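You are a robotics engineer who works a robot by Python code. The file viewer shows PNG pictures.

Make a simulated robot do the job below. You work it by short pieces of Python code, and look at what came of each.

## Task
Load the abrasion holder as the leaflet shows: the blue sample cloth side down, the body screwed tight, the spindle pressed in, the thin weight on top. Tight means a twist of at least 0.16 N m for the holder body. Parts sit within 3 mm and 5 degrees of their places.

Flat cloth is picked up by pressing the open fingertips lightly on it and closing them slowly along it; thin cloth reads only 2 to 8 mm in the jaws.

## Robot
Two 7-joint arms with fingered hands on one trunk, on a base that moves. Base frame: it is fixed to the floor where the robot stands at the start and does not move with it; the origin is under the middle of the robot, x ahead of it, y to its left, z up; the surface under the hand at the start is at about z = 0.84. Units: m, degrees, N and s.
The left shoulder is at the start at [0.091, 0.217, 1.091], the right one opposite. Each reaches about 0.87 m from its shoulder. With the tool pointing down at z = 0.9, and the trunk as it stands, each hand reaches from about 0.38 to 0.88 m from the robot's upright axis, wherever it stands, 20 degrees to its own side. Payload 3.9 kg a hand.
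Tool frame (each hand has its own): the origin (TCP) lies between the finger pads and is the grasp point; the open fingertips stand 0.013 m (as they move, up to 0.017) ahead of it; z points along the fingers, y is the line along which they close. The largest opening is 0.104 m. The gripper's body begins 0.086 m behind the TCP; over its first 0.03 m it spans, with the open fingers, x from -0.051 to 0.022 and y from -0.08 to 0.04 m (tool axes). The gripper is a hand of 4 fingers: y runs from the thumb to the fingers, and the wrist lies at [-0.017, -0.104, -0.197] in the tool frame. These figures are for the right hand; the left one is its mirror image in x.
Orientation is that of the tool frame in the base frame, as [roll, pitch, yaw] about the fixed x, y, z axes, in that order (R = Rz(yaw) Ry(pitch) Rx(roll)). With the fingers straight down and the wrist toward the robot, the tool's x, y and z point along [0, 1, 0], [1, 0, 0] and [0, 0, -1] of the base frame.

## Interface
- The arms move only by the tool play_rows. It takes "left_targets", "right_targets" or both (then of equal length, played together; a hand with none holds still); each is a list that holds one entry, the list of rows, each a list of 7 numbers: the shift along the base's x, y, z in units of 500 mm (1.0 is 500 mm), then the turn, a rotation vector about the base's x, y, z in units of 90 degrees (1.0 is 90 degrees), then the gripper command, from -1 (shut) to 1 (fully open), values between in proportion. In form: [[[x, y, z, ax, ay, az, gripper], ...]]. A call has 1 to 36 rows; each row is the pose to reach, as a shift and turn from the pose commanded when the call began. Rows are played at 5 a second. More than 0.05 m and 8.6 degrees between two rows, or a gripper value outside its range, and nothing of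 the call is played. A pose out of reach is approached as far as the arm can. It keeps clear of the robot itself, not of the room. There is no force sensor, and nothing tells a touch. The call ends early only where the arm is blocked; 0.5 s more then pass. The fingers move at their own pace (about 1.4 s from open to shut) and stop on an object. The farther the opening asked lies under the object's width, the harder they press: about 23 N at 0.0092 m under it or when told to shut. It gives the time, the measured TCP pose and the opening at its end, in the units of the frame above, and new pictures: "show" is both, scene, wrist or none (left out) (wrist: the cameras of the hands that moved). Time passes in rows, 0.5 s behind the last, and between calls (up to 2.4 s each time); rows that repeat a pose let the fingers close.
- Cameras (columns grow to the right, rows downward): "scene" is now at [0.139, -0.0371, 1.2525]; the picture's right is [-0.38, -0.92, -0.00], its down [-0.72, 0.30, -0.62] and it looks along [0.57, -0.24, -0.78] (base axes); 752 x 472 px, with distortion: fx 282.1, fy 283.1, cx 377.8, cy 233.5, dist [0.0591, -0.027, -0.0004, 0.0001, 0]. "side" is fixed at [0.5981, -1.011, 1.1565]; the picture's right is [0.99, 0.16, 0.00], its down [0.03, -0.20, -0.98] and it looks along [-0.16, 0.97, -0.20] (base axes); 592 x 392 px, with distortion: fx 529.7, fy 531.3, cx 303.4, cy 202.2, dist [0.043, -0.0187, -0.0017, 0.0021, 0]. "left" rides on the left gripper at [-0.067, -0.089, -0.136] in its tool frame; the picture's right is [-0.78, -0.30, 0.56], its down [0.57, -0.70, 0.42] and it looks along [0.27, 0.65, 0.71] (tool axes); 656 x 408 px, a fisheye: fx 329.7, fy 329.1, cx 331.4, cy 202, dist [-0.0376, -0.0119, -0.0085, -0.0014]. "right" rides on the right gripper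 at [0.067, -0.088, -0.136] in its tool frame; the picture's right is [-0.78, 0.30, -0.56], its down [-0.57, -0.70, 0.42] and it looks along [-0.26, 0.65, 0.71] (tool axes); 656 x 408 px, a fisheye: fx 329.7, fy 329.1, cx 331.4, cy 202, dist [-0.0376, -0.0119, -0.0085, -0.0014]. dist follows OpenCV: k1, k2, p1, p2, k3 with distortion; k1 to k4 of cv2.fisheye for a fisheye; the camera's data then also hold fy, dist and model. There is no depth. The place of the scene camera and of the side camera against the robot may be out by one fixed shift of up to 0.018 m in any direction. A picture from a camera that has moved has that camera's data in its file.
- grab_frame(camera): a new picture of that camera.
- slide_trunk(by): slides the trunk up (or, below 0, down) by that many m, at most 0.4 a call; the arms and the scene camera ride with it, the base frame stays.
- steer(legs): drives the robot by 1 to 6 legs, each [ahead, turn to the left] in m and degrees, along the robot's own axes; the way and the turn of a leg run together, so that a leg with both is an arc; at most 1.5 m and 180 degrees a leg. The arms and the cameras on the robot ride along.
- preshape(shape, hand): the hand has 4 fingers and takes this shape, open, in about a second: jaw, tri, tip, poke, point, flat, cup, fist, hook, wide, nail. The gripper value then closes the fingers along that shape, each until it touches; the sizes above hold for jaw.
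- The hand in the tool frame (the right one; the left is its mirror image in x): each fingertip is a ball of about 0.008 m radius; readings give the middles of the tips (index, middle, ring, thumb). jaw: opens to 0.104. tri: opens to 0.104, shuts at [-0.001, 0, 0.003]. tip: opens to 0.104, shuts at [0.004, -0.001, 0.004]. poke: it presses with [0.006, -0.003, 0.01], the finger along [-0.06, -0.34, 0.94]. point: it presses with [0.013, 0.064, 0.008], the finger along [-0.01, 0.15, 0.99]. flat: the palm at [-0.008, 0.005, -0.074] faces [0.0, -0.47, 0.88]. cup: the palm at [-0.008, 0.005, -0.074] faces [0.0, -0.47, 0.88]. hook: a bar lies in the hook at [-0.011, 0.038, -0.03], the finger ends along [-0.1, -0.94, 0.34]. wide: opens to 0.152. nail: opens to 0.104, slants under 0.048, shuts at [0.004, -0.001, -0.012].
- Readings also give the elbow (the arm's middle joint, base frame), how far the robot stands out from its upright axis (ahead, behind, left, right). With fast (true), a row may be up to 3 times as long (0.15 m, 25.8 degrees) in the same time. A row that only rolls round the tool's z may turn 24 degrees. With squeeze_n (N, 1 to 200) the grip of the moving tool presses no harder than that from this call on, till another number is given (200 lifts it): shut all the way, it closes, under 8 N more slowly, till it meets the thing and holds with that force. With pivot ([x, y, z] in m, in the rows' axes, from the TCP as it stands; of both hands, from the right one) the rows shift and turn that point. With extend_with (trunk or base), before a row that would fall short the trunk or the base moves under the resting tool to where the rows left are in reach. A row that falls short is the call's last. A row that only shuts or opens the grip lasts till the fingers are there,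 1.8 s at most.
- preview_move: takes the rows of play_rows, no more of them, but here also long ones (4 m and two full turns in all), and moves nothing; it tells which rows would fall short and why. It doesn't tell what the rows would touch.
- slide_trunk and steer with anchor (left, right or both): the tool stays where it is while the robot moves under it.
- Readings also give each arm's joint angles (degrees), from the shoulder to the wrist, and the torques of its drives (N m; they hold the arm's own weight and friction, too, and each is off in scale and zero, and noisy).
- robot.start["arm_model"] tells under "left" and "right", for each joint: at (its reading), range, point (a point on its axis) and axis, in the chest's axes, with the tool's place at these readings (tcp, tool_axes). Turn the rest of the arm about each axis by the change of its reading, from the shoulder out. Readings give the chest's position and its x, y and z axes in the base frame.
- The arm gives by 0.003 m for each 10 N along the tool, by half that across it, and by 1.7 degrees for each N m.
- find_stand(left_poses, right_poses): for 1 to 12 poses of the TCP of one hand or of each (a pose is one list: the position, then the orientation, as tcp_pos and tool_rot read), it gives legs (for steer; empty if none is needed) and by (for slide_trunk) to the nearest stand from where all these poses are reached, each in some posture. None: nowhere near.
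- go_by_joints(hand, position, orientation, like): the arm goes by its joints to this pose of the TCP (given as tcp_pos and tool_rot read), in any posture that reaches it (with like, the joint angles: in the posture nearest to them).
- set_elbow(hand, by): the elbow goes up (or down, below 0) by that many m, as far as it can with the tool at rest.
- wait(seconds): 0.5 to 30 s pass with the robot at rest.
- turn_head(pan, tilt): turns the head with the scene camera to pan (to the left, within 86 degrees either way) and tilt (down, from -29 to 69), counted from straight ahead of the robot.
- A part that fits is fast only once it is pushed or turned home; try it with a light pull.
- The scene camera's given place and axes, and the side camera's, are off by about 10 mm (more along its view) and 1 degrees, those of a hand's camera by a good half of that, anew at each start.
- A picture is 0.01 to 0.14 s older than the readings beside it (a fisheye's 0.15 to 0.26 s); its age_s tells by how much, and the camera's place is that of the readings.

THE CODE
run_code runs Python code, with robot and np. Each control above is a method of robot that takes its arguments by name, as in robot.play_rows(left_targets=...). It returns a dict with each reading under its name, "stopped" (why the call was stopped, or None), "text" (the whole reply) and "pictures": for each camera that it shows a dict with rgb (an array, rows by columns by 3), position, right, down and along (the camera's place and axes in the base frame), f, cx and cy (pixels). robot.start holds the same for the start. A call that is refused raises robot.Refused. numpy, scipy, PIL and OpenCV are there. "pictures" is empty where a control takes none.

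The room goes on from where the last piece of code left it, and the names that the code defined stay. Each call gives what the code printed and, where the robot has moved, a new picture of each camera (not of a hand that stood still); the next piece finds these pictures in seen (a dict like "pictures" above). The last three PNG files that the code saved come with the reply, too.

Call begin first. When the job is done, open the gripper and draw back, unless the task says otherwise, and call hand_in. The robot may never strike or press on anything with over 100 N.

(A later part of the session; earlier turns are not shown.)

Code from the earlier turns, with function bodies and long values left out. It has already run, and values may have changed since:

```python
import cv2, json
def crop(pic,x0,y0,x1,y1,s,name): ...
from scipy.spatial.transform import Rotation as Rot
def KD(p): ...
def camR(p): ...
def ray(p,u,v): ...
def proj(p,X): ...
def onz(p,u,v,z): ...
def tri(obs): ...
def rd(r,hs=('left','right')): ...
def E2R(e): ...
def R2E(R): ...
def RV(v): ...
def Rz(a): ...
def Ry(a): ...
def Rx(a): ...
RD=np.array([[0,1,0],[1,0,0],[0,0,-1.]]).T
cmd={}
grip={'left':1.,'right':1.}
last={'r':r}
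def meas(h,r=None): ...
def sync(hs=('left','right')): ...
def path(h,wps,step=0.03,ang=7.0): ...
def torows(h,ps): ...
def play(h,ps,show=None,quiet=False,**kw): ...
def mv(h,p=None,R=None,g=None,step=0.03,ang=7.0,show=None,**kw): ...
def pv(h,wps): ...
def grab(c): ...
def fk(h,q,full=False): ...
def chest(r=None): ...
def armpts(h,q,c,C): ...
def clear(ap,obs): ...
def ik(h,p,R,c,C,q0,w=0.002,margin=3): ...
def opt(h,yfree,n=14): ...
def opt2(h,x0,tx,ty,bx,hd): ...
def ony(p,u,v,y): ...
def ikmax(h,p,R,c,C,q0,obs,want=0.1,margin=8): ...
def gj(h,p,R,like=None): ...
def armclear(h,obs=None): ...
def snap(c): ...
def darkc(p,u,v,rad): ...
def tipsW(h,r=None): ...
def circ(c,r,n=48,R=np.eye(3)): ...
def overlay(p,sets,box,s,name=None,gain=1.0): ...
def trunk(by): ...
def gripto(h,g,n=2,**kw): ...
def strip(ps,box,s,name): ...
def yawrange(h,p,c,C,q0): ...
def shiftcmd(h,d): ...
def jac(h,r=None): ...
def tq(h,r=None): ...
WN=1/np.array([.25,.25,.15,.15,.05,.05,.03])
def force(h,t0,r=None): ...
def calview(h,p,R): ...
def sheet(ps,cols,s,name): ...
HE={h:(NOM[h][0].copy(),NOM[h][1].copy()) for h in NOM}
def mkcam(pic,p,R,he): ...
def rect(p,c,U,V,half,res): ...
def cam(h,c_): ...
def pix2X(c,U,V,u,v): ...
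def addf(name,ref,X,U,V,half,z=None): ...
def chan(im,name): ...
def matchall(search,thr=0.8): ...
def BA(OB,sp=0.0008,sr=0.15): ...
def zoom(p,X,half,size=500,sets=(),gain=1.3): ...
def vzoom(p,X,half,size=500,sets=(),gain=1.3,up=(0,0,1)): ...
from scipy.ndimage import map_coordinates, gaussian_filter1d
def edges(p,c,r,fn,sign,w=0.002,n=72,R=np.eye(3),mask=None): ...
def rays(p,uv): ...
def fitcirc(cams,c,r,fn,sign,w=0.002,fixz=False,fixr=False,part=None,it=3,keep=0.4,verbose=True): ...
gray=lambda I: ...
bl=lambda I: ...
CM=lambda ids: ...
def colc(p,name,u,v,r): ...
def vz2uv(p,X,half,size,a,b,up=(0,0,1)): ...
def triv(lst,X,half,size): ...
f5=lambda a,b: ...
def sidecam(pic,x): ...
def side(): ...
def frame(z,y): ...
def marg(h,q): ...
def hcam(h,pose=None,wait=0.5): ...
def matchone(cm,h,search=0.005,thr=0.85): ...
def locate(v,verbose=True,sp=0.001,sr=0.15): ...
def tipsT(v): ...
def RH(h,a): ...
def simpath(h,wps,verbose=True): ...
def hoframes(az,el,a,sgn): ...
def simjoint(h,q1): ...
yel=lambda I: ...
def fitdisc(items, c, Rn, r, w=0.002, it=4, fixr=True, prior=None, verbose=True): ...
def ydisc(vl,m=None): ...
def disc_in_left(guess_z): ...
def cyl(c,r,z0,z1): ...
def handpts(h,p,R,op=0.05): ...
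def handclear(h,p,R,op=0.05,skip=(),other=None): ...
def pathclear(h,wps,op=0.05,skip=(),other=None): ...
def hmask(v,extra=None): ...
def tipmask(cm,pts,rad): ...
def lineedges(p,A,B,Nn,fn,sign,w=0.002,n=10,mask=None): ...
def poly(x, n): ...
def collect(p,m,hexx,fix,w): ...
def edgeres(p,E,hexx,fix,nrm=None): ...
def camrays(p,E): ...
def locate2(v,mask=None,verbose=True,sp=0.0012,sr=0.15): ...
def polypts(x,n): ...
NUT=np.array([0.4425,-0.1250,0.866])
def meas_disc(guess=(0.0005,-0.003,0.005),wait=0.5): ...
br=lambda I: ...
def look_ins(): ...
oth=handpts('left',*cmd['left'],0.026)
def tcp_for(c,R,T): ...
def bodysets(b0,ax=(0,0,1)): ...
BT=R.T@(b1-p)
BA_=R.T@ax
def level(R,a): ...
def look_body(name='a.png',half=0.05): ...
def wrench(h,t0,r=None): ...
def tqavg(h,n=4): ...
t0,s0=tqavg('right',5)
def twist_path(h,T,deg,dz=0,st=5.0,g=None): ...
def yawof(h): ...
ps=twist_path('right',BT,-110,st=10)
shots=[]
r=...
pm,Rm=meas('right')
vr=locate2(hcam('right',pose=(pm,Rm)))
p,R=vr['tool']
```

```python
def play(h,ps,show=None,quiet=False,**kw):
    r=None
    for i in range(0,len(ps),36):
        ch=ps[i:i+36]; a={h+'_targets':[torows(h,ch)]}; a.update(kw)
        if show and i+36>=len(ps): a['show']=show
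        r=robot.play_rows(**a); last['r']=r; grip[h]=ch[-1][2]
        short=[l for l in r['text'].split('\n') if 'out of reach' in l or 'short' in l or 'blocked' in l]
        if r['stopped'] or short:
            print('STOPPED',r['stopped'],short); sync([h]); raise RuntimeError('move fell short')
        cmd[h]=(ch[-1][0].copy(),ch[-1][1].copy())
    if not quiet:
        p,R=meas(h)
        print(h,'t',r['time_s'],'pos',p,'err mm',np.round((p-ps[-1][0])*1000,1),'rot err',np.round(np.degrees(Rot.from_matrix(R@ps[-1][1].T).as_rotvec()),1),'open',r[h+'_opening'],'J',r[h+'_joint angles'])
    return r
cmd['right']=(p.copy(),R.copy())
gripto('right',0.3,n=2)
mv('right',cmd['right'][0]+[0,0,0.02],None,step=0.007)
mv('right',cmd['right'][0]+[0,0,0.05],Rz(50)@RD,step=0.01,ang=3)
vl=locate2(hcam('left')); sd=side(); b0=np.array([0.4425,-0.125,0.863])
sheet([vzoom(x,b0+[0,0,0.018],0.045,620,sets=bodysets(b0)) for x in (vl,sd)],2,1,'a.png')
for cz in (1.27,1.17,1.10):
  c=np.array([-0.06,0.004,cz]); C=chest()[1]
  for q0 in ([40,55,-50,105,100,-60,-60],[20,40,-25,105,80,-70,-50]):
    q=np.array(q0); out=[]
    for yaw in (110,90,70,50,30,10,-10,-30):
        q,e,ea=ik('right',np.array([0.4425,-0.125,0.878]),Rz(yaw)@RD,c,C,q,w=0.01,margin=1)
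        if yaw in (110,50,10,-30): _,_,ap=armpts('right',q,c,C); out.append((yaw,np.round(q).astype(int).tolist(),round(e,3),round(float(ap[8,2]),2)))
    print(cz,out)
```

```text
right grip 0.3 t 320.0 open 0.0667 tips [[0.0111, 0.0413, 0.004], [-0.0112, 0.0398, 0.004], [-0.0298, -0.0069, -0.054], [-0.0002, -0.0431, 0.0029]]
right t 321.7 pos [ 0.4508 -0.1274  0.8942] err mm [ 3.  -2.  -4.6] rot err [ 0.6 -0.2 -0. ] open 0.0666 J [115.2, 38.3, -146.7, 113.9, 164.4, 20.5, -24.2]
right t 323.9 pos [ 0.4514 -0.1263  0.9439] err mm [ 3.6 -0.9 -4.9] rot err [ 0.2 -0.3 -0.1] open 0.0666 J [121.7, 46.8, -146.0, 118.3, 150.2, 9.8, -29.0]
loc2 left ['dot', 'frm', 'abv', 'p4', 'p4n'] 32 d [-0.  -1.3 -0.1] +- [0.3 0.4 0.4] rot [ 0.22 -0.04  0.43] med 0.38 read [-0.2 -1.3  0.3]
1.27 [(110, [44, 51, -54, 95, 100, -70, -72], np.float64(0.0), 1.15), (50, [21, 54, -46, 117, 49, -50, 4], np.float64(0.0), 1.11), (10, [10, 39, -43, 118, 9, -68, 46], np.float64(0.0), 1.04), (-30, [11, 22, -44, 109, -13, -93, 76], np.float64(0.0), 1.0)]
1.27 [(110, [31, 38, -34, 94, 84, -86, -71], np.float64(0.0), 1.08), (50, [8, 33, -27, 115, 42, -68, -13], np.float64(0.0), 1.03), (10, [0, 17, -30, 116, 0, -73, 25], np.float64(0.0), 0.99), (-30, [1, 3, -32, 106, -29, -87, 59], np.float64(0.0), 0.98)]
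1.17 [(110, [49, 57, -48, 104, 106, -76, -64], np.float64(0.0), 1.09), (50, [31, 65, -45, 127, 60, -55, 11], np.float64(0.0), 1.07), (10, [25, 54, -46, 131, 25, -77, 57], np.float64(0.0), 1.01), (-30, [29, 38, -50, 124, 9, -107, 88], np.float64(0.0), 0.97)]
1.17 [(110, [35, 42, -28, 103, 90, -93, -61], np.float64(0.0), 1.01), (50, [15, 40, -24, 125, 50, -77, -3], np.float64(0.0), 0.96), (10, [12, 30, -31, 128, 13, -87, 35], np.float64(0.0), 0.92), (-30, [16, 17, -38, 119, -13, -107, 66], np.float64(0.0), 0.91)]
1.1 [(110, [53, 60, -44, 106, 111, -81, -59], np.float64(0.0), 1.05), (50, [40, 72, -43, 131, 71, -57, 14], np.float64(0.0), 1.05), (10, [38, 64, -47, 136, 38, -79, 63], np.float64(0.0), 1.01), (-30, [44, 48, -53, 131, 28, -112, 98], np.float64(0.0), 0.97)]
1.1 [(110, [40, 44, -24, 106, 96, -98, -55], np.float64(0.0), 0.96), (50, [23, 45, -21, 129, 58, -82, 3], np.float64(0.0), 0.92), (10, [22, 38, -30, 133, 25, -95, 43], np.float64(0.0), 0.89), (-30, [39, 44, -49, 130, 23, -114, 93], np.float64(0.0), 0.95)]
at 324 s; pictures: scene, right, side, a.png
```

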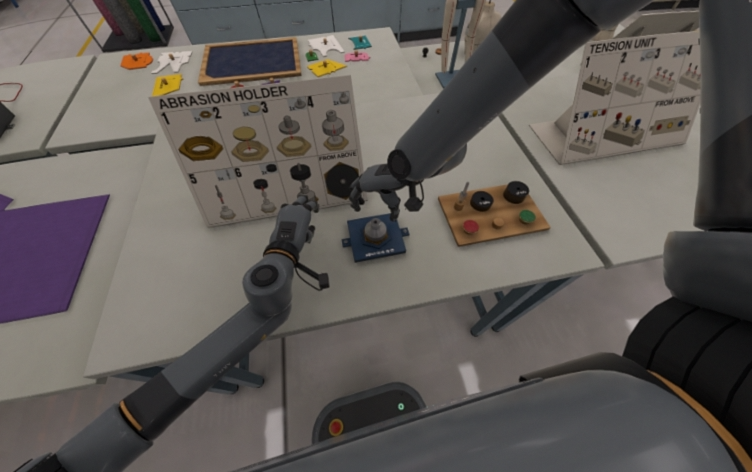

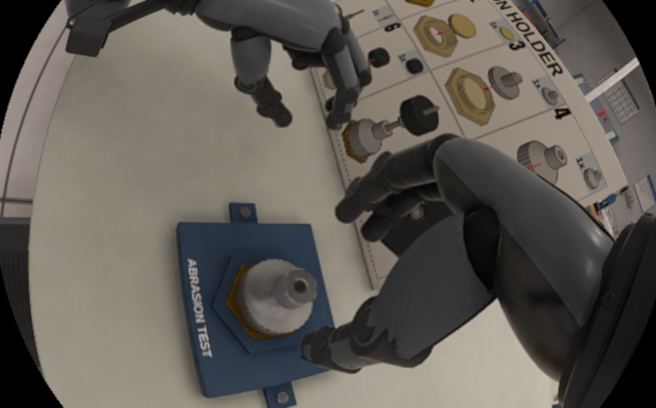

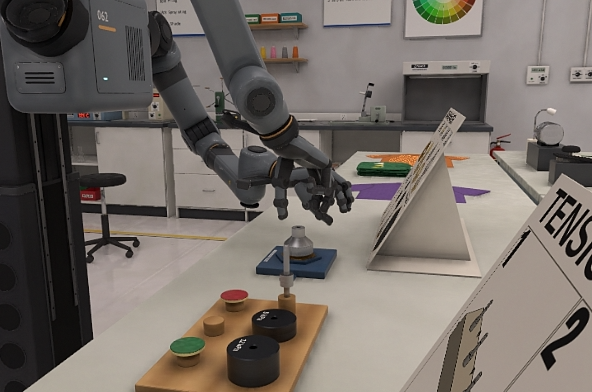

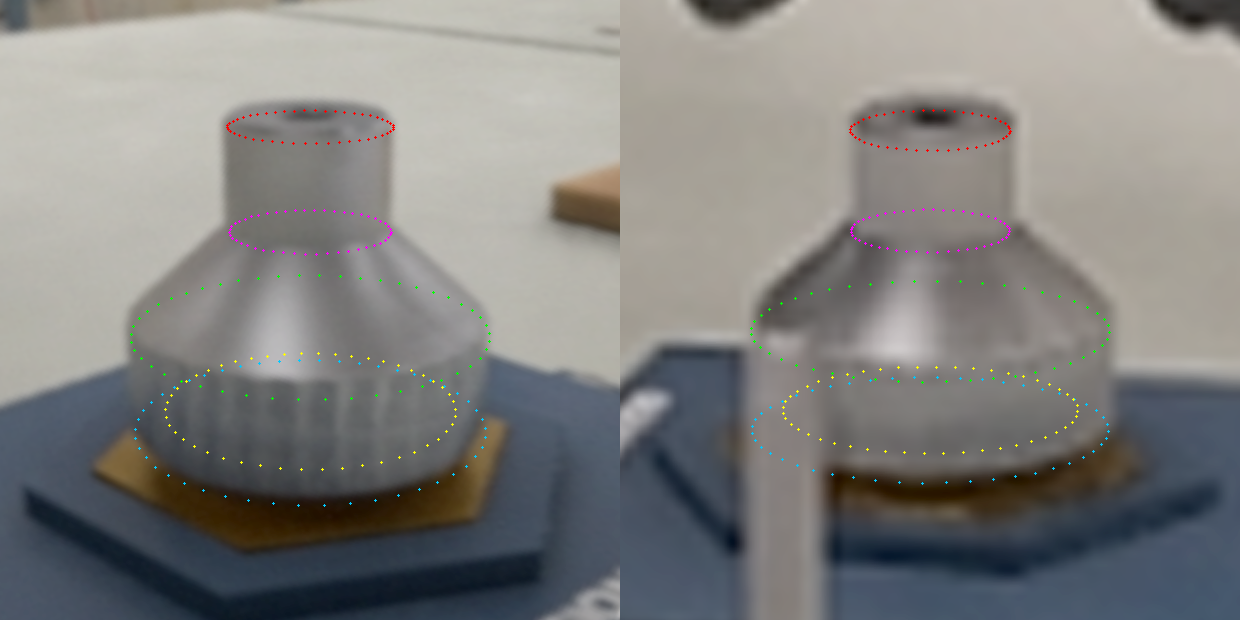

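```python
shiftcmd('right',[0.0033,-0.0015,-0.0047])
mv('right',[0.4435,-0.125,0.965],Rz(100)@RD,ang=5); print(last['r']['right_elbow'])
r=robot.set_elbow(hand='right',by=-0.25); last['r']=r; rd(r,['right'])
mv('right',[0.4435,-0.125,0.95],Rz(100)@RD)
for yaw in (70,40,10,-10,110):
    mv('right',[0.4435,-0.125,0.95],Rz(yaw)@RD,ang=6); print(last['r']['right_elbow'])
```

```text
right t 326.8 pos [ 0.4434 -0.1255  0.9665] err mm [-0.1 -0.5  1.5] rot err [ 0.2 -0.1 -0.1] open 0.0666 J [91.8, 65.0, -104.6, 104.0, 139.3, -43.7, -73.6]
[0.2372, -0.4033, 1.3487]
t 328.9 stopped None
right [0.4435, -0.1252, 0.9665] [179.7, -0.1, -170.5] open 0.0666 J [30.6, 43.1, -27.6, 106.4, 86.0, -86.6, -53.9] elb [0.1711, -0.3983, 1.1024]
right t 329.4 pos [ 0.4436 -0.1259  0.9496] err mm [ 0.1 -0.9 -0.4] rot err [ 0.2  0.2 -0.3] open 0.0666 J [29.9, 42.6, -28.8, 105.3, 85.0, -85.3, -55.4]
right t 330.9 pos [ 0.4424 -0.1254  0.9503] err mm [-1.1 -0.4  0.3] rot err [ 0.  -0.  -0.1] open 0.0666 J [20.1, 44.5, -27.0, 117.1, 67.1, -73.1, -25.2]
[0.1269, -0.4088, 1.0821]
right t 332.2 pos [ 0.4428 -0.1258  0.9498] err mm [-0.7 -0.8 -0.2] rot err [ 0.2  0.1 -0.3] open 0.0666 J [12.3, 40.7, -29.0, 124.6, 38.9, -71.2, 8.4]
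[0.0896, -0.3942, 1.0549]
right t 333.7 pos [ 0.4423 -0.1258  0.9501] err mm [-1.2 -0.8  0.1] rot err [-0.  -0.3 -0.4] open 0.0666 J [9.8, 31.5, -34.1, 125.1, 10.5, -81.4, 37.6]
[0.0803, -0.3549, 1.0253]
right t 334.8 pos [ 0.4424 -0.125   0.9492] err mm [-1.1  0.  -0.8] rot err [-0.1 -0.2 -0.3] open 0.0666 J [10.6, 24.3, -37.3, 121.8, -4.0, -91.7, 53.6]
[0.0844, -0.3224, 1.0097]
right t 339.2 pos [ 0.4429 -0.125   0.9494] err mm [-0.6  0.  -0.6] rot err [ 0.5  0.1 -0.2] open 0.0666 J [33.9, 42.4, -31.2, 101.2, 89.7, -89.1, -64.3]
[0.1865, -0.3912, 1.1088]
at 339 s; pictures: scene, right, side
```

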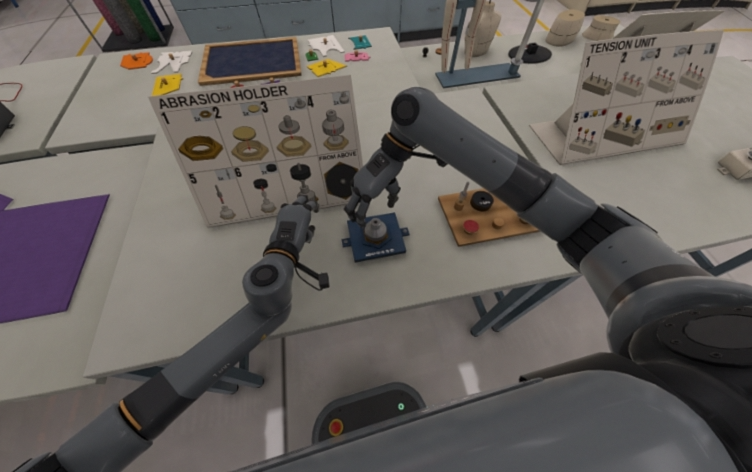

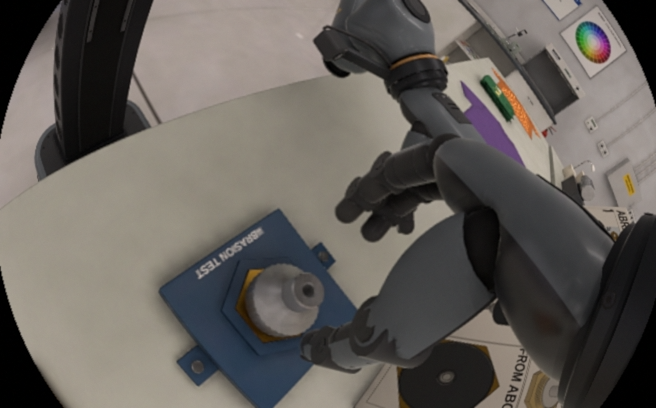

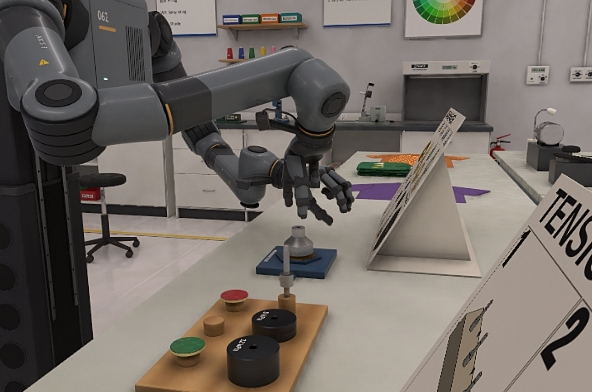

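```python
GT=np.array([0.0003,-0.003,0.0158]); CB=np.array([0.4428,-0.1250]); DTR=np.array([-0.0004,0.0,0.0])
VL0=locate2(hcam('left'))
def ztop():
    v=hcam('left',wait=0); v=mkcam(v,*VL0['tool'],HE['left'])
    # register on the fixture, then follow the neck's top
    def off(X,half):
        a=vzoom(VL0,X,half,160,gain=1).astype(np.float32).mean(2); b=vzoom(v,X,half,160,gain=1).astype(np.float32).mean(2)
        m=cv2.matchTemplate(b,a[45:-45,25:-25],cv2.TM_CCOEFF_NORMED); _,mx,_,(x,y)=cv2.minMaxLoc(m); y=min(max(y,1),m.shape[0]-2)
        dy=0.5*(m[y-1,x]-m[y+1,x])/(m[y-1,x]-2*m[y,x]+m[y+1,x]); return np.array([x-25,y+dy-45])*half/80*1000,mx
    o1,m1=off([0.4425,-0.125,0.9085],0.017); o2,m2=off([0.425,-0.094,0.856],0.02)
    return (o1-o2).round(2),round(m1,2),round(m2,2),v
def goyaw(yaw,zb,**kw):
    R=Rz(yaw)@RD; return mv('right',tcp_for([CB[0],CB[1],zb],R,GT)-DTR,R,**kw)
zb=0.864
goyaw(110,0.90,quiet=True); goyaw(110,zb,step=0.008)
BASE={}
YS=[110,90,70,50,30,10,-10]
for y in YS[1:]:
    play('right',twist_path('right',GT,-20,st=4),quiet=True); BASE[y]=tqavg('right',3)[0]
    vr=locate2(hcam('right',wait=0),verbose=False); print(y,BASE[y].round(2),((vr['tool'][0]-cmd['right'][0])*1000).round(1),last['r']['right_joint angles'])
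play('right',twist_path('right',GT,120,st=8),quiet=True)
vr=locate2(hcam('right')); print(ztop()[:3])
```

```text
loc2 left ['dot', 'frm', 'abv', 'p4', 'p4n'] 33 d [-0.2 -1.5 -0. ] +- [0.3 0.5 0.4] rot [ 0.27 -0.09  0.53] med 0.34 read [-0.1 -1.3  0.3]
right t 342.0 pos [ 0.4417 -0.122   0.878 ] err mm [-0.8  0.1 -1.8] rot err [ 0.4 -0.1  0. ] open 0.0666 J [31.3, 38.8, -35.8, 94.2, 85.1, -84.1, -71.3]
90 [13.91  4.56  6.86  5.26 -0.24  0.33  0.13] [-0.5  0.9 -0.8] [24.4, 40.9, -33.1, 102.4, 77.1, -74.3, -52.6]
70 [12.32  4.57  6.58  5.77 -0.56  0.57  0.18] [-0.2 -0.1 -0.9] [17.1, 41.4, -31.9, 110.2, 63.0, -65.9, -31.2]
50 [11.04  4.02  6.05  6.4  -0.79  0.67  0.14] [-0.6 -0.6  0.3] [10.8, 38.5, -31.5, 115.1, 44.3, -63.0, -8.4]
30 [10.19  2.32  4.73  7.01 -1.05  0.65  0.15] [-0.7  0.3 -0.5] [5.6, 31.8, -32.1, 116.9, 22.7, -65.1, 12.7]
10 [ 9.59  0.8   3.67  7.35 -1.25  0.58  0.15] [ 1.1 -0.8 -0.7] [3.0, 23.7, -33.1, 115.6, 3.5, -71.2, 30.9]
-10 [ 9.4  -0.94  2.66  7.54 -1.38  0.45  0.17] [ 0.9 -0.7 -0.5] [2.3, 15.2, -34.3, 111.9, -13.1, -79.3, 47.6]
loc2 right ['txt'] 26 d [-0.2  0.7 -0.3] +- [0.1 0.3 0.3] rot [ 0.05 -0.01 -0.09] med 0.22 read [ 0.  -0.1 -0.4]
(array([-5.06, -8.1 ]), 0.71, 0.87)
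at 360 s; pictures: scene, right, side
```

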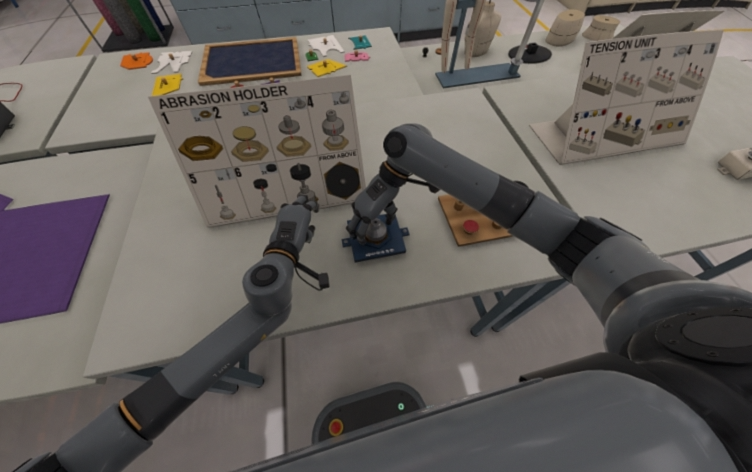

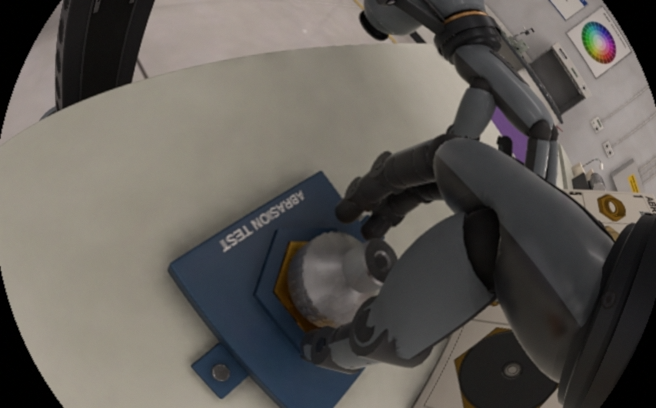

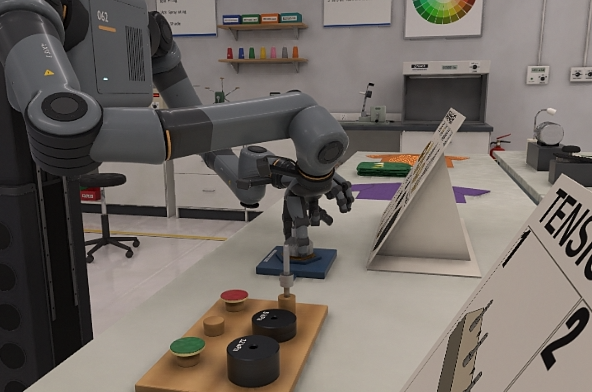

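```python
def stroke(sq=10,push=0.001,dzs=0.0,lim=0.3,name='a.png',n=6):
    gripto('right',-1,n=3,squeeze_n=sq)
    mv('right',cmd['right'][0]-[0,0,push],None,quiet=True); shots=[]; done=False
    for y in YS[1:n+1]:
        play('right',twist_path('right',GT,-20,dz=dzs/6,st=4),quiet=True); t_=tqavg('right',3)[0]; W=wrench('right',BASE[y]) if False else -np.linalg.lstsq((jac('right')*WN).T,(t_-BASE[y])*WN,rcond=None)[0]
        o,m1,m2,vl=ztop(); vr=hcam('right',wait=0); shots.append((vr,vl))
        print(y,'W',W.round(2),'dJ7',round(t_[6]-BASE[y][6],2),'top',o,m1,m2,last['r']['right_fingertips'][0],last['r']['right_fingertips'][3])
        if W[5]>lim and t_[6]-BASE[y][6]>0.12: done=True; break
    sheet([vzoom(s_[1],NUT+[0,0,0.012],0.04,310) for s_ in shots]+[cv2.resize(s_[0]['rgb'][220:330,275:385],(310,310),interpolation=cv2.INTER_CUBIC) for s_ in shots],len(shots),1,name)
    return done
print(jac('right')[3:,6])
done=stroke()
```

```text
[-0.1997  0.5717 -0.7958]
right grip -1 t 362.2 open 0.0436 tips [[0.009, 0.027, 0.0034], [-0.0114, 0.0273, 0.004], [-0.0303, -0.0068, -0.0603], [0.0001, -0.0352, 0.0025]]
90 W [ 1.29  2.85  0.28 -0.13  0.27  0.25] dJ7 0.03 top [1.52 0.21] 0.91 0.82 [0.009, 0.027, 0.0034] [0.0001, -0.0352, 0.0025]
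70 W [-0.71  0.79  0.42  0.   -0.12 -0.06] dJ7 -0.02 top [0.46 0.12] 0.97 0.89 [0.009, 0.027, 0.0034] [0.0001, -0.0352, 0.0025]
50 W [-1.05 -0.25  0.76  0.09 -0.25 -0.05] dJ7 0.02 top [0.46 0.24] 0.96 0.93 [0.009, 0.027, 0.0034] [-0.0002, -0.0352, 0.0024]
30 W [-0.81  2.26  2.01 -0.16 -0.   -0.01] dJ7 -0.03 top [3.4  0.69] 0.72 0.96 [0.009, 0.027, 0.0034] [-0.001, -0.0349, 0.0029]
10 W [-0.18  1.17  1.7  -0.14 -0.03 -0.02] dJ7 0.01 top [0.25 1.84] 0.35 0.97 [0.009, 0.027, 0.0034] [-0.001, -0.0349, 0.0029]
-10 W [ 1.37  1.78  2.72 -0.09  0.   -0.01] dJ7 -0.07 top [0.39 1.12] 0.35 0.98 [0.009, 0.027, 0.0034] [-0.001, -0.0349, 0.0029]
at 378 s; pictures: scene, right, side, a.png
```

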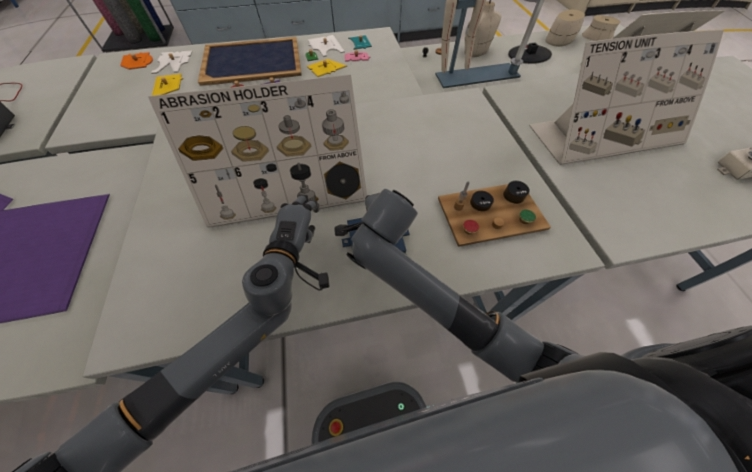

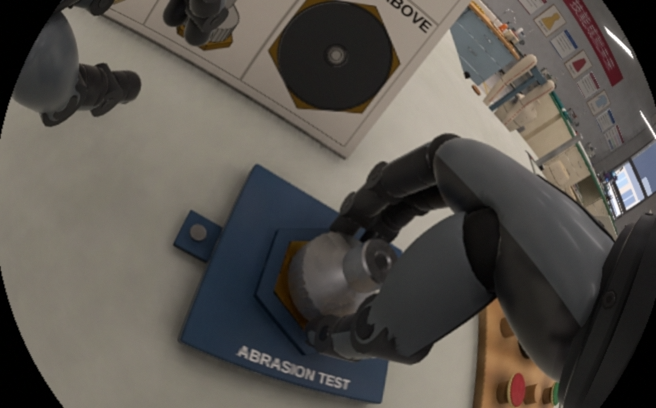

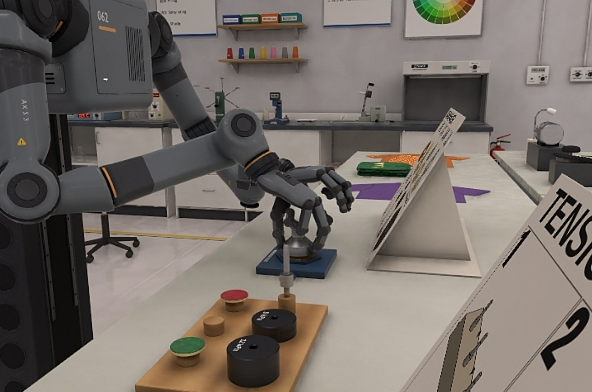

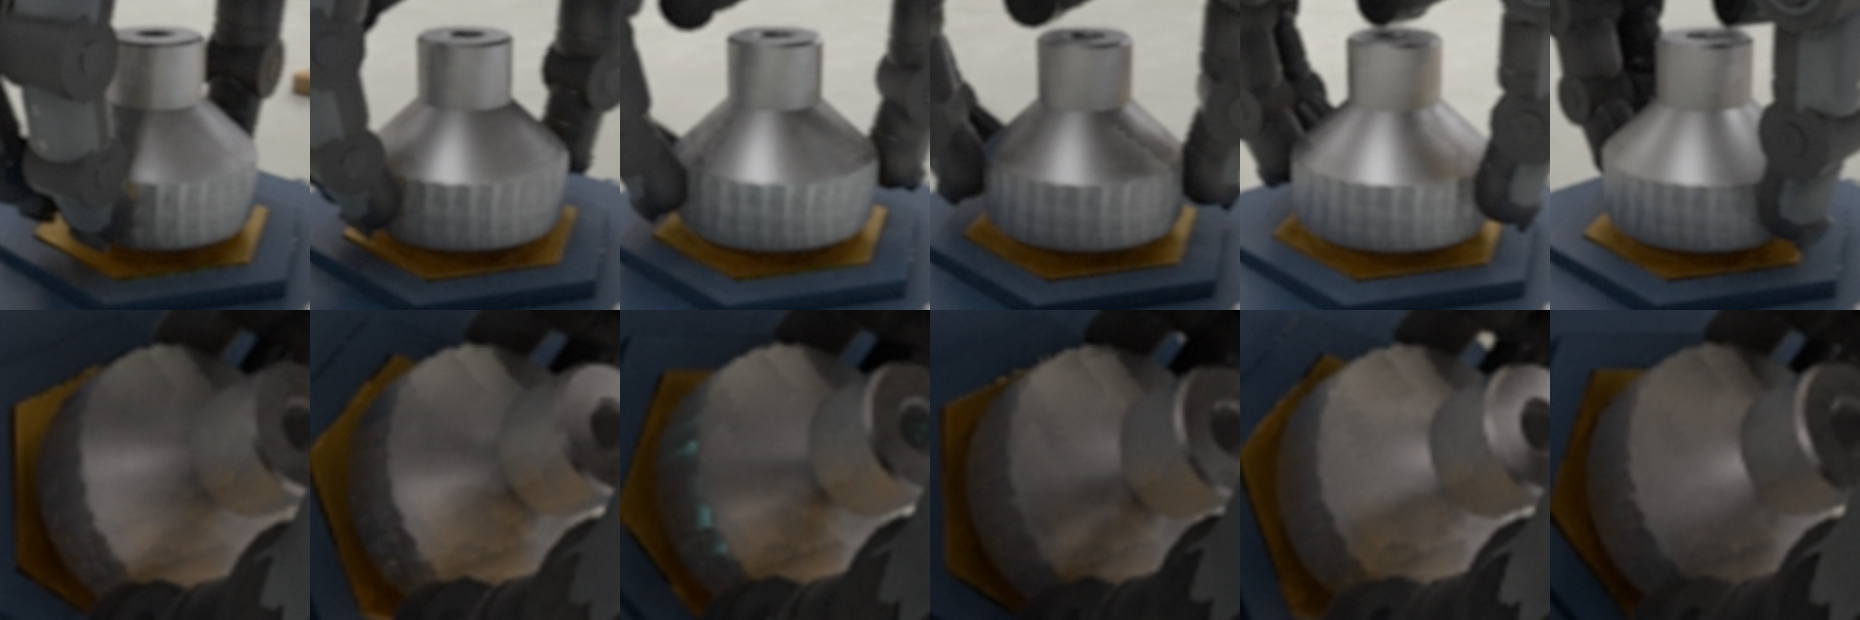

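```python
def regrip(zb):
    gripto('right',0.25,n=2)
    y=yawof('right'); play('right',twist_path('right',GT,110-y,st=8),quiet=True); goyaw(110,zb,quiet=True)
def stroke(sq=7,push=0.001,name='a.png'):
    gripto('right',-1,n=3,squeeze_n=sq)
    mv('right',cmd['right'][0]-[0,0,push],None,quiet=True); shots=[]; done=False; out=[]
    for y in YS[1:]:
        play('right',twist_path('right',GT,-20,st=4),quiet=True); t_=tqavg('right',2)[0]
        if t_[6]-BASE[y][6]>0.08: t_=tqavg('right',5)[0]
        W=-np.linalg.lstsq((jac('right')*WN).T,(t_-BASE[y])*WN,rcond=None)[0]
        out.append((y,round(float(t_[6]-BASE[y][6]),2),round(float(W[5]),2),round(float(W[2]),1)))
        if y==70: o,m1,m2,vl=ztop(); print('top',o,m1,m2); HIST.append(vl)
        if t_[6]-BASE[y][6]>0.1: done=True; break
    print(out); return done
HIST=[]
for k in range(3):
    regrip(0.8635-0.0004*k); done=stroke()
    if done: break
sheet([vzoom(v,NUT+[0,0,0.015],0.04,450) for v in [VL0]+HIST],4,1,'a.png')
```

```text
right grip 0.25 t 379.0 open 0.0658 tips [[0.0091, 0.0398, 0.0037], [-0.0106, 0.0406, 0.0046], [-0.0296, -0.007, -0.0555], [-0.0006, -0.0416, 0.0029]]
right grip -1 t 384.9 open 0.044 tips [[0.008, 0.0276, 0.0045], [-0.0114, 0.027, 0.0038], [-0.0301, -0.0075, -0.0621], [-0.0004, -0.0346, 0.0029]]
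top [0.46 0.72] 0.97 0.87
[(90, 0.08, 0.25, 0.2), (70, -0.08, -0.2, 0.5), (50, -0.08, -0.09, 1.1), (30, -0.1, -0.11, -0.9), (10, -0.1, -0.18, 1.3), (-10, -0.05, 0.04, 0.6)]
right grip 0.25 t 398.0 open 0.0663 tips [[0.0102, 0.0397, 0.0044], [-0.0109, 0.0401, 0.004], [-0.0298, -0.0073, -0.0557], [0.0008, -0.0413, 0.0031]]
right grip -1 t 403.8 open 0.044 tips [[0.0089, 0.027, 0.0043], [-0.0113, 0.0271, 0.0038], [-0.0291, -0.0074, -0.0597], [-0.001, -0.0364, 0.0029]]
top [0.39 1.23] 0.97 0.87
[(90, -0.05, 0.25, 1.2), (70, -0.13, -0.12, 0.1), (50, -0.11, -0.03, -0.1), (30, -0.07, -0.2, -0.8), (10, -0.01, -0.11, 0.2), (-10, -0.04, -0.09, 2.5)]
right grip 0.25 t 417.2 open 0.0681 tips [[0.0103, 0.0401, 0.0041], [-0.0109, 0.0412, 0.0041], [-0.03, -0.0069, -0.0553], [-0.0002, -0.0412, 0.0029]]
right grip -1 t 423.1 open 0.0447 tips [[0.0091, 0.0277, 0.0038], [-0.0108, 0.0283, 0.0041], [-0.03, -0.0061, -0.062], [0.0003, -0.0343, 0.0031]]
top [0.46 1.59] 0.97 0.86
[(90, 0.04, 0.01, 0.1), (70, -0.04, -0.31, 0.3), (50, 0.03, -0.14, -0.4), (30, 0.01, -0.25, -0.7), (10, 0.03, -0.3, 1.3), (-10, 0.0, -0.32, 0.5)]
at 435 s; pictures: scene, side, a.png
```

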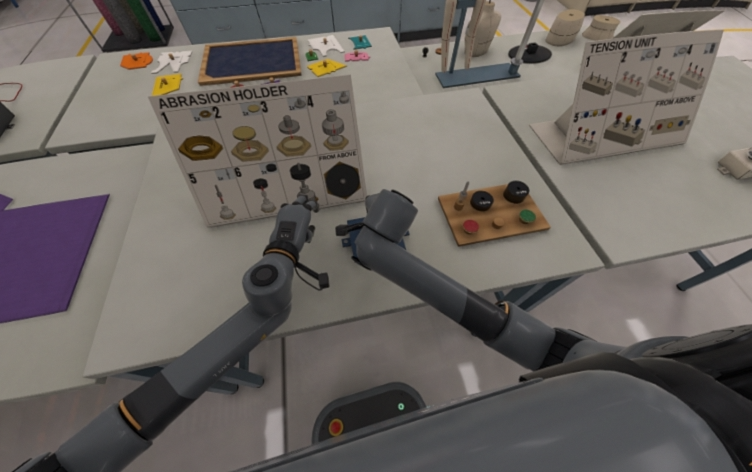

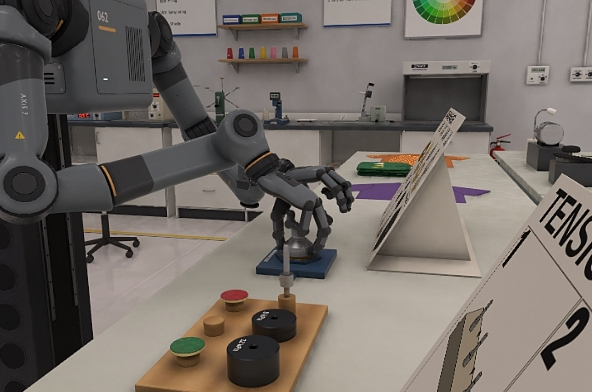

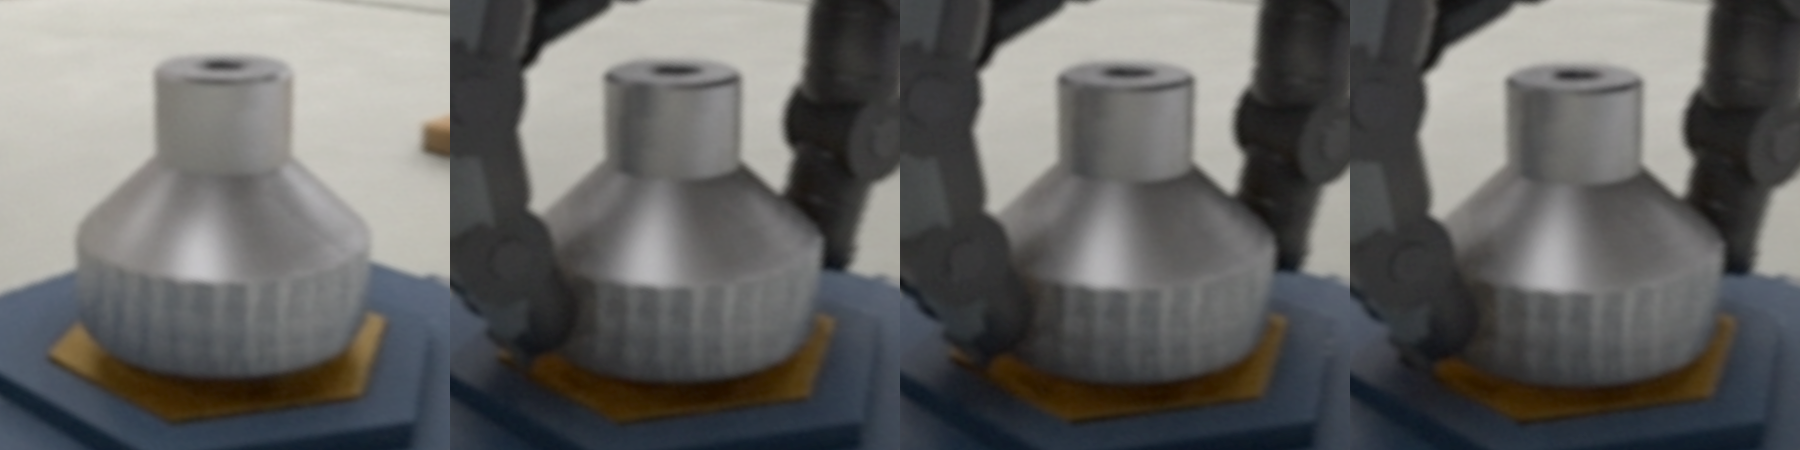

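```python
for k in range(3):
    regrip(0.8622-0.0005*k); done=stroke(); print(last['r']['right_elbow'],last['r']['right_joint angles'])
    if done: break
sheet([vzoom(v,NUT+[0,0,0.015],0.04,450) for v in HIST[-4:]],4,1,'a.png')
```

```text
right grip 0.25 t 436.3 open 0.0665 tips [[0.0105, 0.04, 0.004], [-0.0111, 0.041, 0.0036], [-0.03, -0.0075, -0.0545], [0.0016, -0.0404, 0.0038]]
right grip -1 t 442.0 open 0.0442 tips [[0.0085, 0.0288, 0.0049], [-0.0115, 0.0275, 0.0038], [-0.03, -0.0068, -0.0616], [0.0001, -0.0343, 0.0029]]
top [0.21 1.98] 0.97 0.84
[(90, 0.04, -0.27, 0.1), (70, 0.01, -0.42, -0.3), (50, 0.06, -0.26, -1.8), (30, 0.05, -0.35, -2.0), (10, 0.15, -0.28, -1.3)]
[0.0653, -0.3635, 1.0245] [7.1, 33.0, -39.3, 116.5, 6.6, -69.1, 40.5]
at 456 s; pictures: scene, right, side, a.png
```

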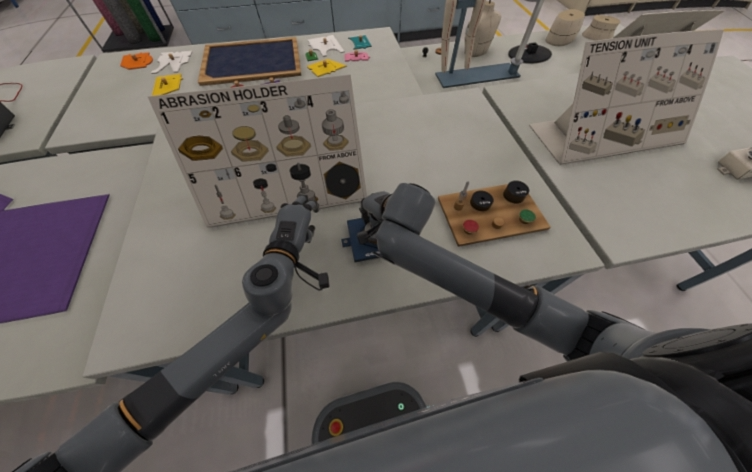

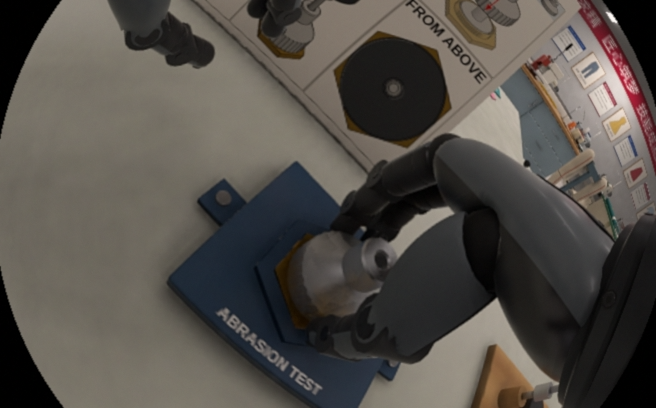

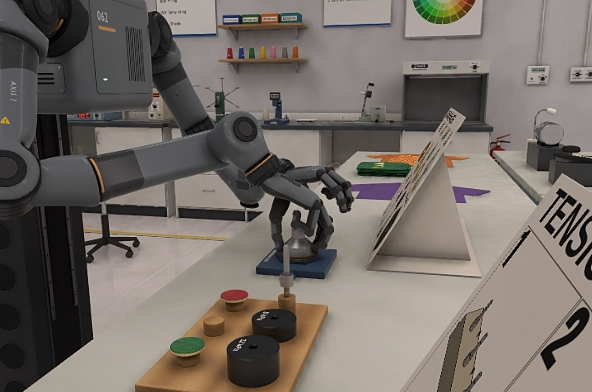

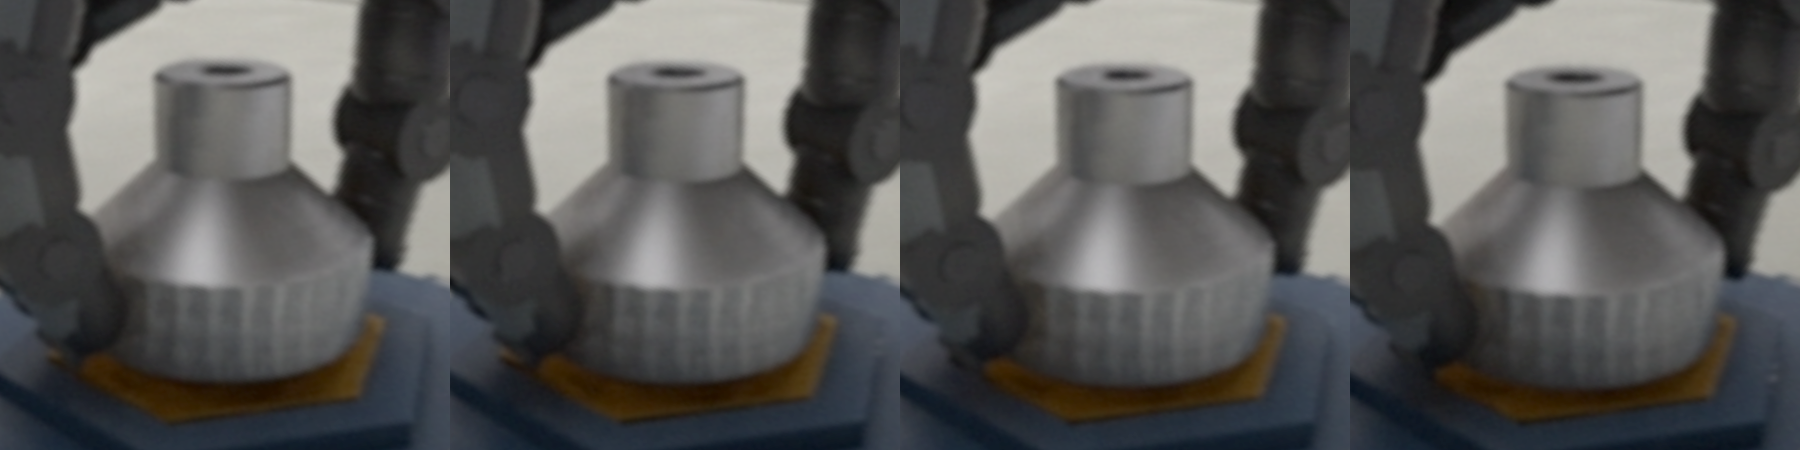

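```python
def unwrap(v,zb,a0=95,a1=160):
    a=np.radians(np.arange(a0,a1,0.25)); z=np.linspace(zb+0.0135,zb+0.005,24); A,Z=np.meshgrid(a,z)
    X=np.c_[0.4428+0.0262*np.cos(A.ravel()),-0.125+0.0262*np.sin(A.ravel()),Z.ravel()]; uv=proj(v,X).reshape(*A.shape,2).astype(np.float32)
    return cv2.remap(v['rgb'],uv[...,0],uv[...,1],cv2.INTER_CUBIC)
def kphase(im,per=None,a0=95):
    g=im.astype(float).mean((0,2)); g=g-gaussian_filter1d(g,30); a=a0+0.25*np.arange(len(g)); w=np.hanning(len(g))
    if per is None:
        ns=np.arange(20,80); sp=[abs((g*w*np.exp(-1j*np.radians(a)*n)).sum()) for n in ns]; return ns[np.argsort(sp)[::-1][:5]]
    c=(g*w*np.exp(-1j*np.radians(a)*per)).sum(); return -np.degrees(np.angle(c))/per
def obsl(): return mkcam(snap('left'),*VL0['tool'],HE['left'])
ims=[unwrap(obsl(),0.862)]; print(kphase(ims[0])); T7=[tqavg('right',3)[0]]
for k in range(5):
    play('right',twist_path('right',GT,-4,st=2),quiet=True); T7.append(tqavg('right',3)[0]); ims.append(unwrap(obsl(),0.862))
for im,t_ in zip(ims,T7): print(t_.round(2),[round(kphase(im,n),1) for n in (32,36,40)])
im=np.vstack(ims); im=cv2.normalize(im,None,0,255,cv2.NORM_MINMAX); crop(im,0,0,im.shape[1],im.shape[0],4,'a.png'); print(last['r']['right_fingertips'])
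```

```text
[32 33 31 34 30]
[11.07  0.52  5.02  7.76 -1.37  1.18  0.3 ] [np.float64(5.4), np.float64(-0.9), np.float64(3.2)]
[11.01  0.48  5.01  7.67 -1.47  1.1   0.29] [np.float64(2.2), np.float64(-3.7), np.float64(1.0)]
[10.98  0.34  4.6   7.66 -1.47  1.04  0.29] [np.float64(-3.0), np.float64(1.6), np.float64(-3.3)]
[10.75  0.42  4.79  7.3  -1.6   0.8   0.23] [np.float64(5.1), np.float64(-1.2), np.float64(3.0)]
[11.07  0.52  4.67  7.1  -1.65  0.97  0.29] [np.float64(0.4), np.float64(4.5), np.float64(-0.9)]
[10.9   0.25  4.76  6.95 -1.83  0.78  0.26] [np.float64(-3.7), np.float64(0.9), np.float64(-4.2)]
[[0.0093, 0.0276, 0.0041], [-0.0108, 0.0276, 0.0033], [-0.0296, -0.004, -0.0639], [0.0001, -0.0349, 0.0029]]
at 466 s; pictures: scene, right, side, a.png
```

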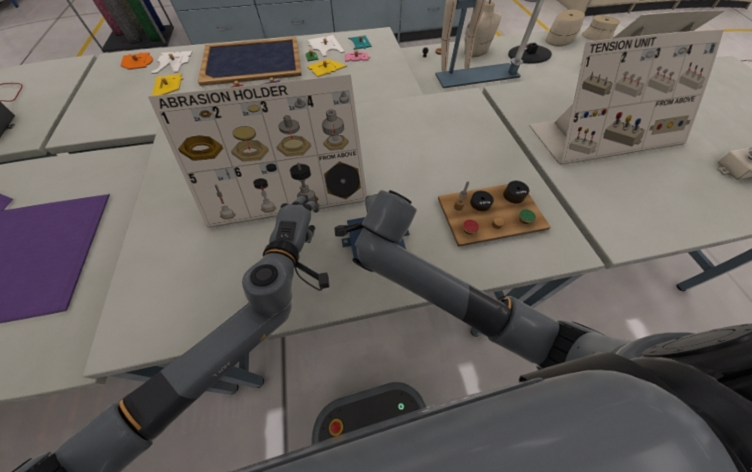

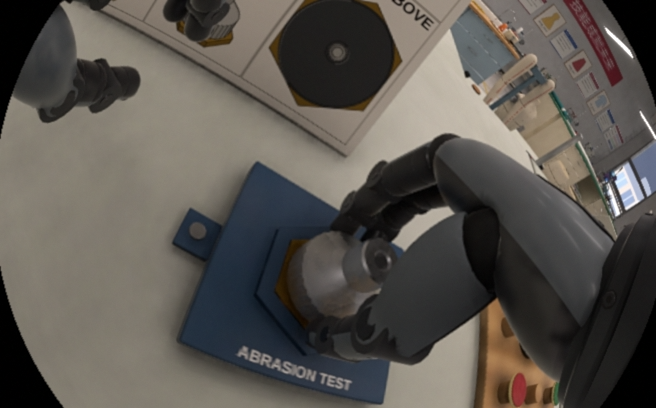

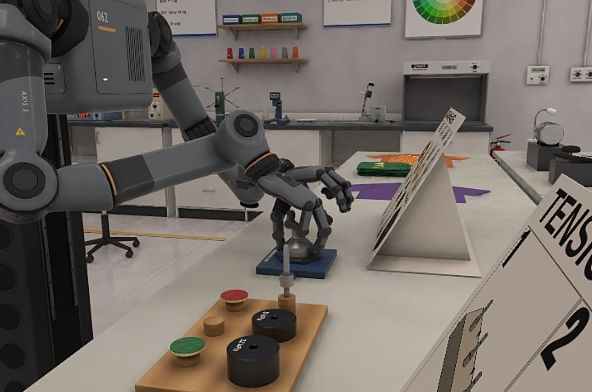

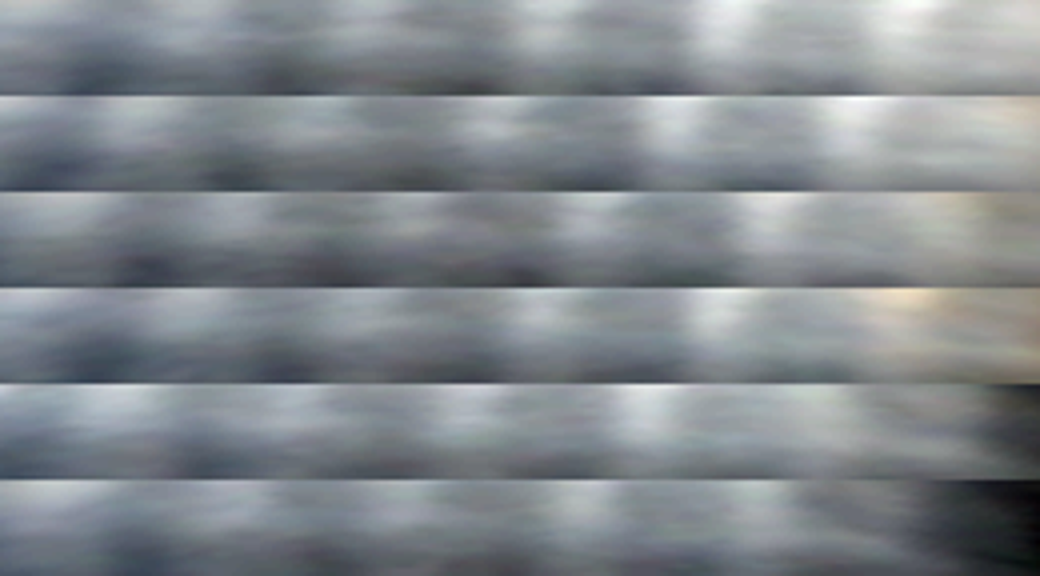

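```python
def wrapd(a,p=11.25): return (a+p/2)%p-p/2
def stroke2(zb,sq=7,push=0.001):
    gripto('right',-1,n=3,squeeze_n=sq)
    mv('right',cmd['right'][0]-[0,0,push],None,quiet=True); out=[]; ph=None; stuck=0
    for k in range(7):
        play('right',twist_path('right',GT,-16.875,st=4),quiet=True); y=yawof('right'); last['r']=robot.wait(seconds=0.5)
        if y>85: continue
        v=obsl(); p_=kphase(unwrap(v,zb,105,155),32,105)
        if k==1: o,m1,m2,vl=ztop(); print('top',o,m1,m2); HIST.append(vl)
        if ph is not None:
            d=wrapd(p_-ph); out.append((round(y),round(float(d),1),float(tq('right')[6])))
            stuck=stuck+1 if abs(d)<1.8 else 0
            if stuck>=2: print(out); return True
        ph=p_
    print(out); return False
for k in range(3):
    zb=0.8617-0.0005*k; regrip(zb); done=stroke2(zb); print(last['r']['right_elbow'],last['r']['right_joint angles'])
    if done: break
sheet([vzoom(v,NUT+[0,0,0.015],0.04,450) for v in HIST[-4:]],4,1,'a.png')
```

```text
right grip 0.25 t 467.2 open 0.065 tips [[0.0099, 0.0397, 0.0038], [-0.0109, 0.0397, 0.0042], [-0.0301, -0.0067, -0.0547], [0.0002, -0.042, 0.0032]]
right grip -1 t 472.9 open 0.045 tips [[0.0092, 0.0283, 0.0042], [-0.0112, 0.0278, 0.0034], [-0.0304, -0.0062, -0.0616], [0.0003, -0.0343, 0.0024]]
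top [0.46 2.55] 0.98 0.82
[(59, -5.5, 0.07), (42, -5.3, 0.15), (26, -5.5, 0.15), (9, -5.2, 0.21), (-8, -5.3, 0.22)]
[0.0675, -0.3374, 1.0123] [7.5, 27.4, -41.3, 113.7, -5.1, -78.3, 57.1]
right grip 0.25 t 487.6 open 0.0657 tips [[0.0099, 0.0403, 0.0043], [-0.0106, 0.0404, 0.0038], [-0.0298, -0.0068, -0.0539], [0.0011, -0.0401, 0.0034]]
right grip -1 t 493.1 open 0.0452 tips [[0.0093, 0.0293, 0.0042], [-0.011, 0.0266, 0.0037], [-0.0299, -0.0072, -0.0572], [-0.0002, -0.0336, 0.0039]]
top [0.43 2.92] 0.97 0.81
[(59, 5.2, 0.14), (42, 5.5, 0.13), (26, -5.6, 0.13), (9, -4.5, 0.19), (-8, 4.2, 0.29)]
[0.0727, -0.3442, 1.0166] [8.7, 29.3, -42.8, 114.0, -4.4, -78.5, 59.2]
right grip 0.25 t 508.2 open 0.0656 tips [[0.0096, 0.04, 0.0045], [-0.0114, 0.0396, 0.0043], [-0.031, -0.0078, -0.0551], [0.0003, -0.0415, 0.0027]]
right grip -1 t 514.2 open 0.044 tips [[0.0097, 0.0281, 0.0037], [-0.0112, 0.0273, 0.0041], [-0.0298, -0.006, -0.0601], [-0.0001, -0.0352, 0.0026]]
top [0.46 3.49] 0.97 0.78
[(59, -4.5, 0.07), (42, -4.9, 0.09), (26, 5.6, 0.14), (9, 5.2, 0.18), (-8, 4.9, 0.29)]
[0.0816, -0.3556, 1.0233] [10.3, 31.7, -44.6, 114.1, -2.7, -78.2, 61.7]
at 528 s; pictures: scene, side, a.png
```

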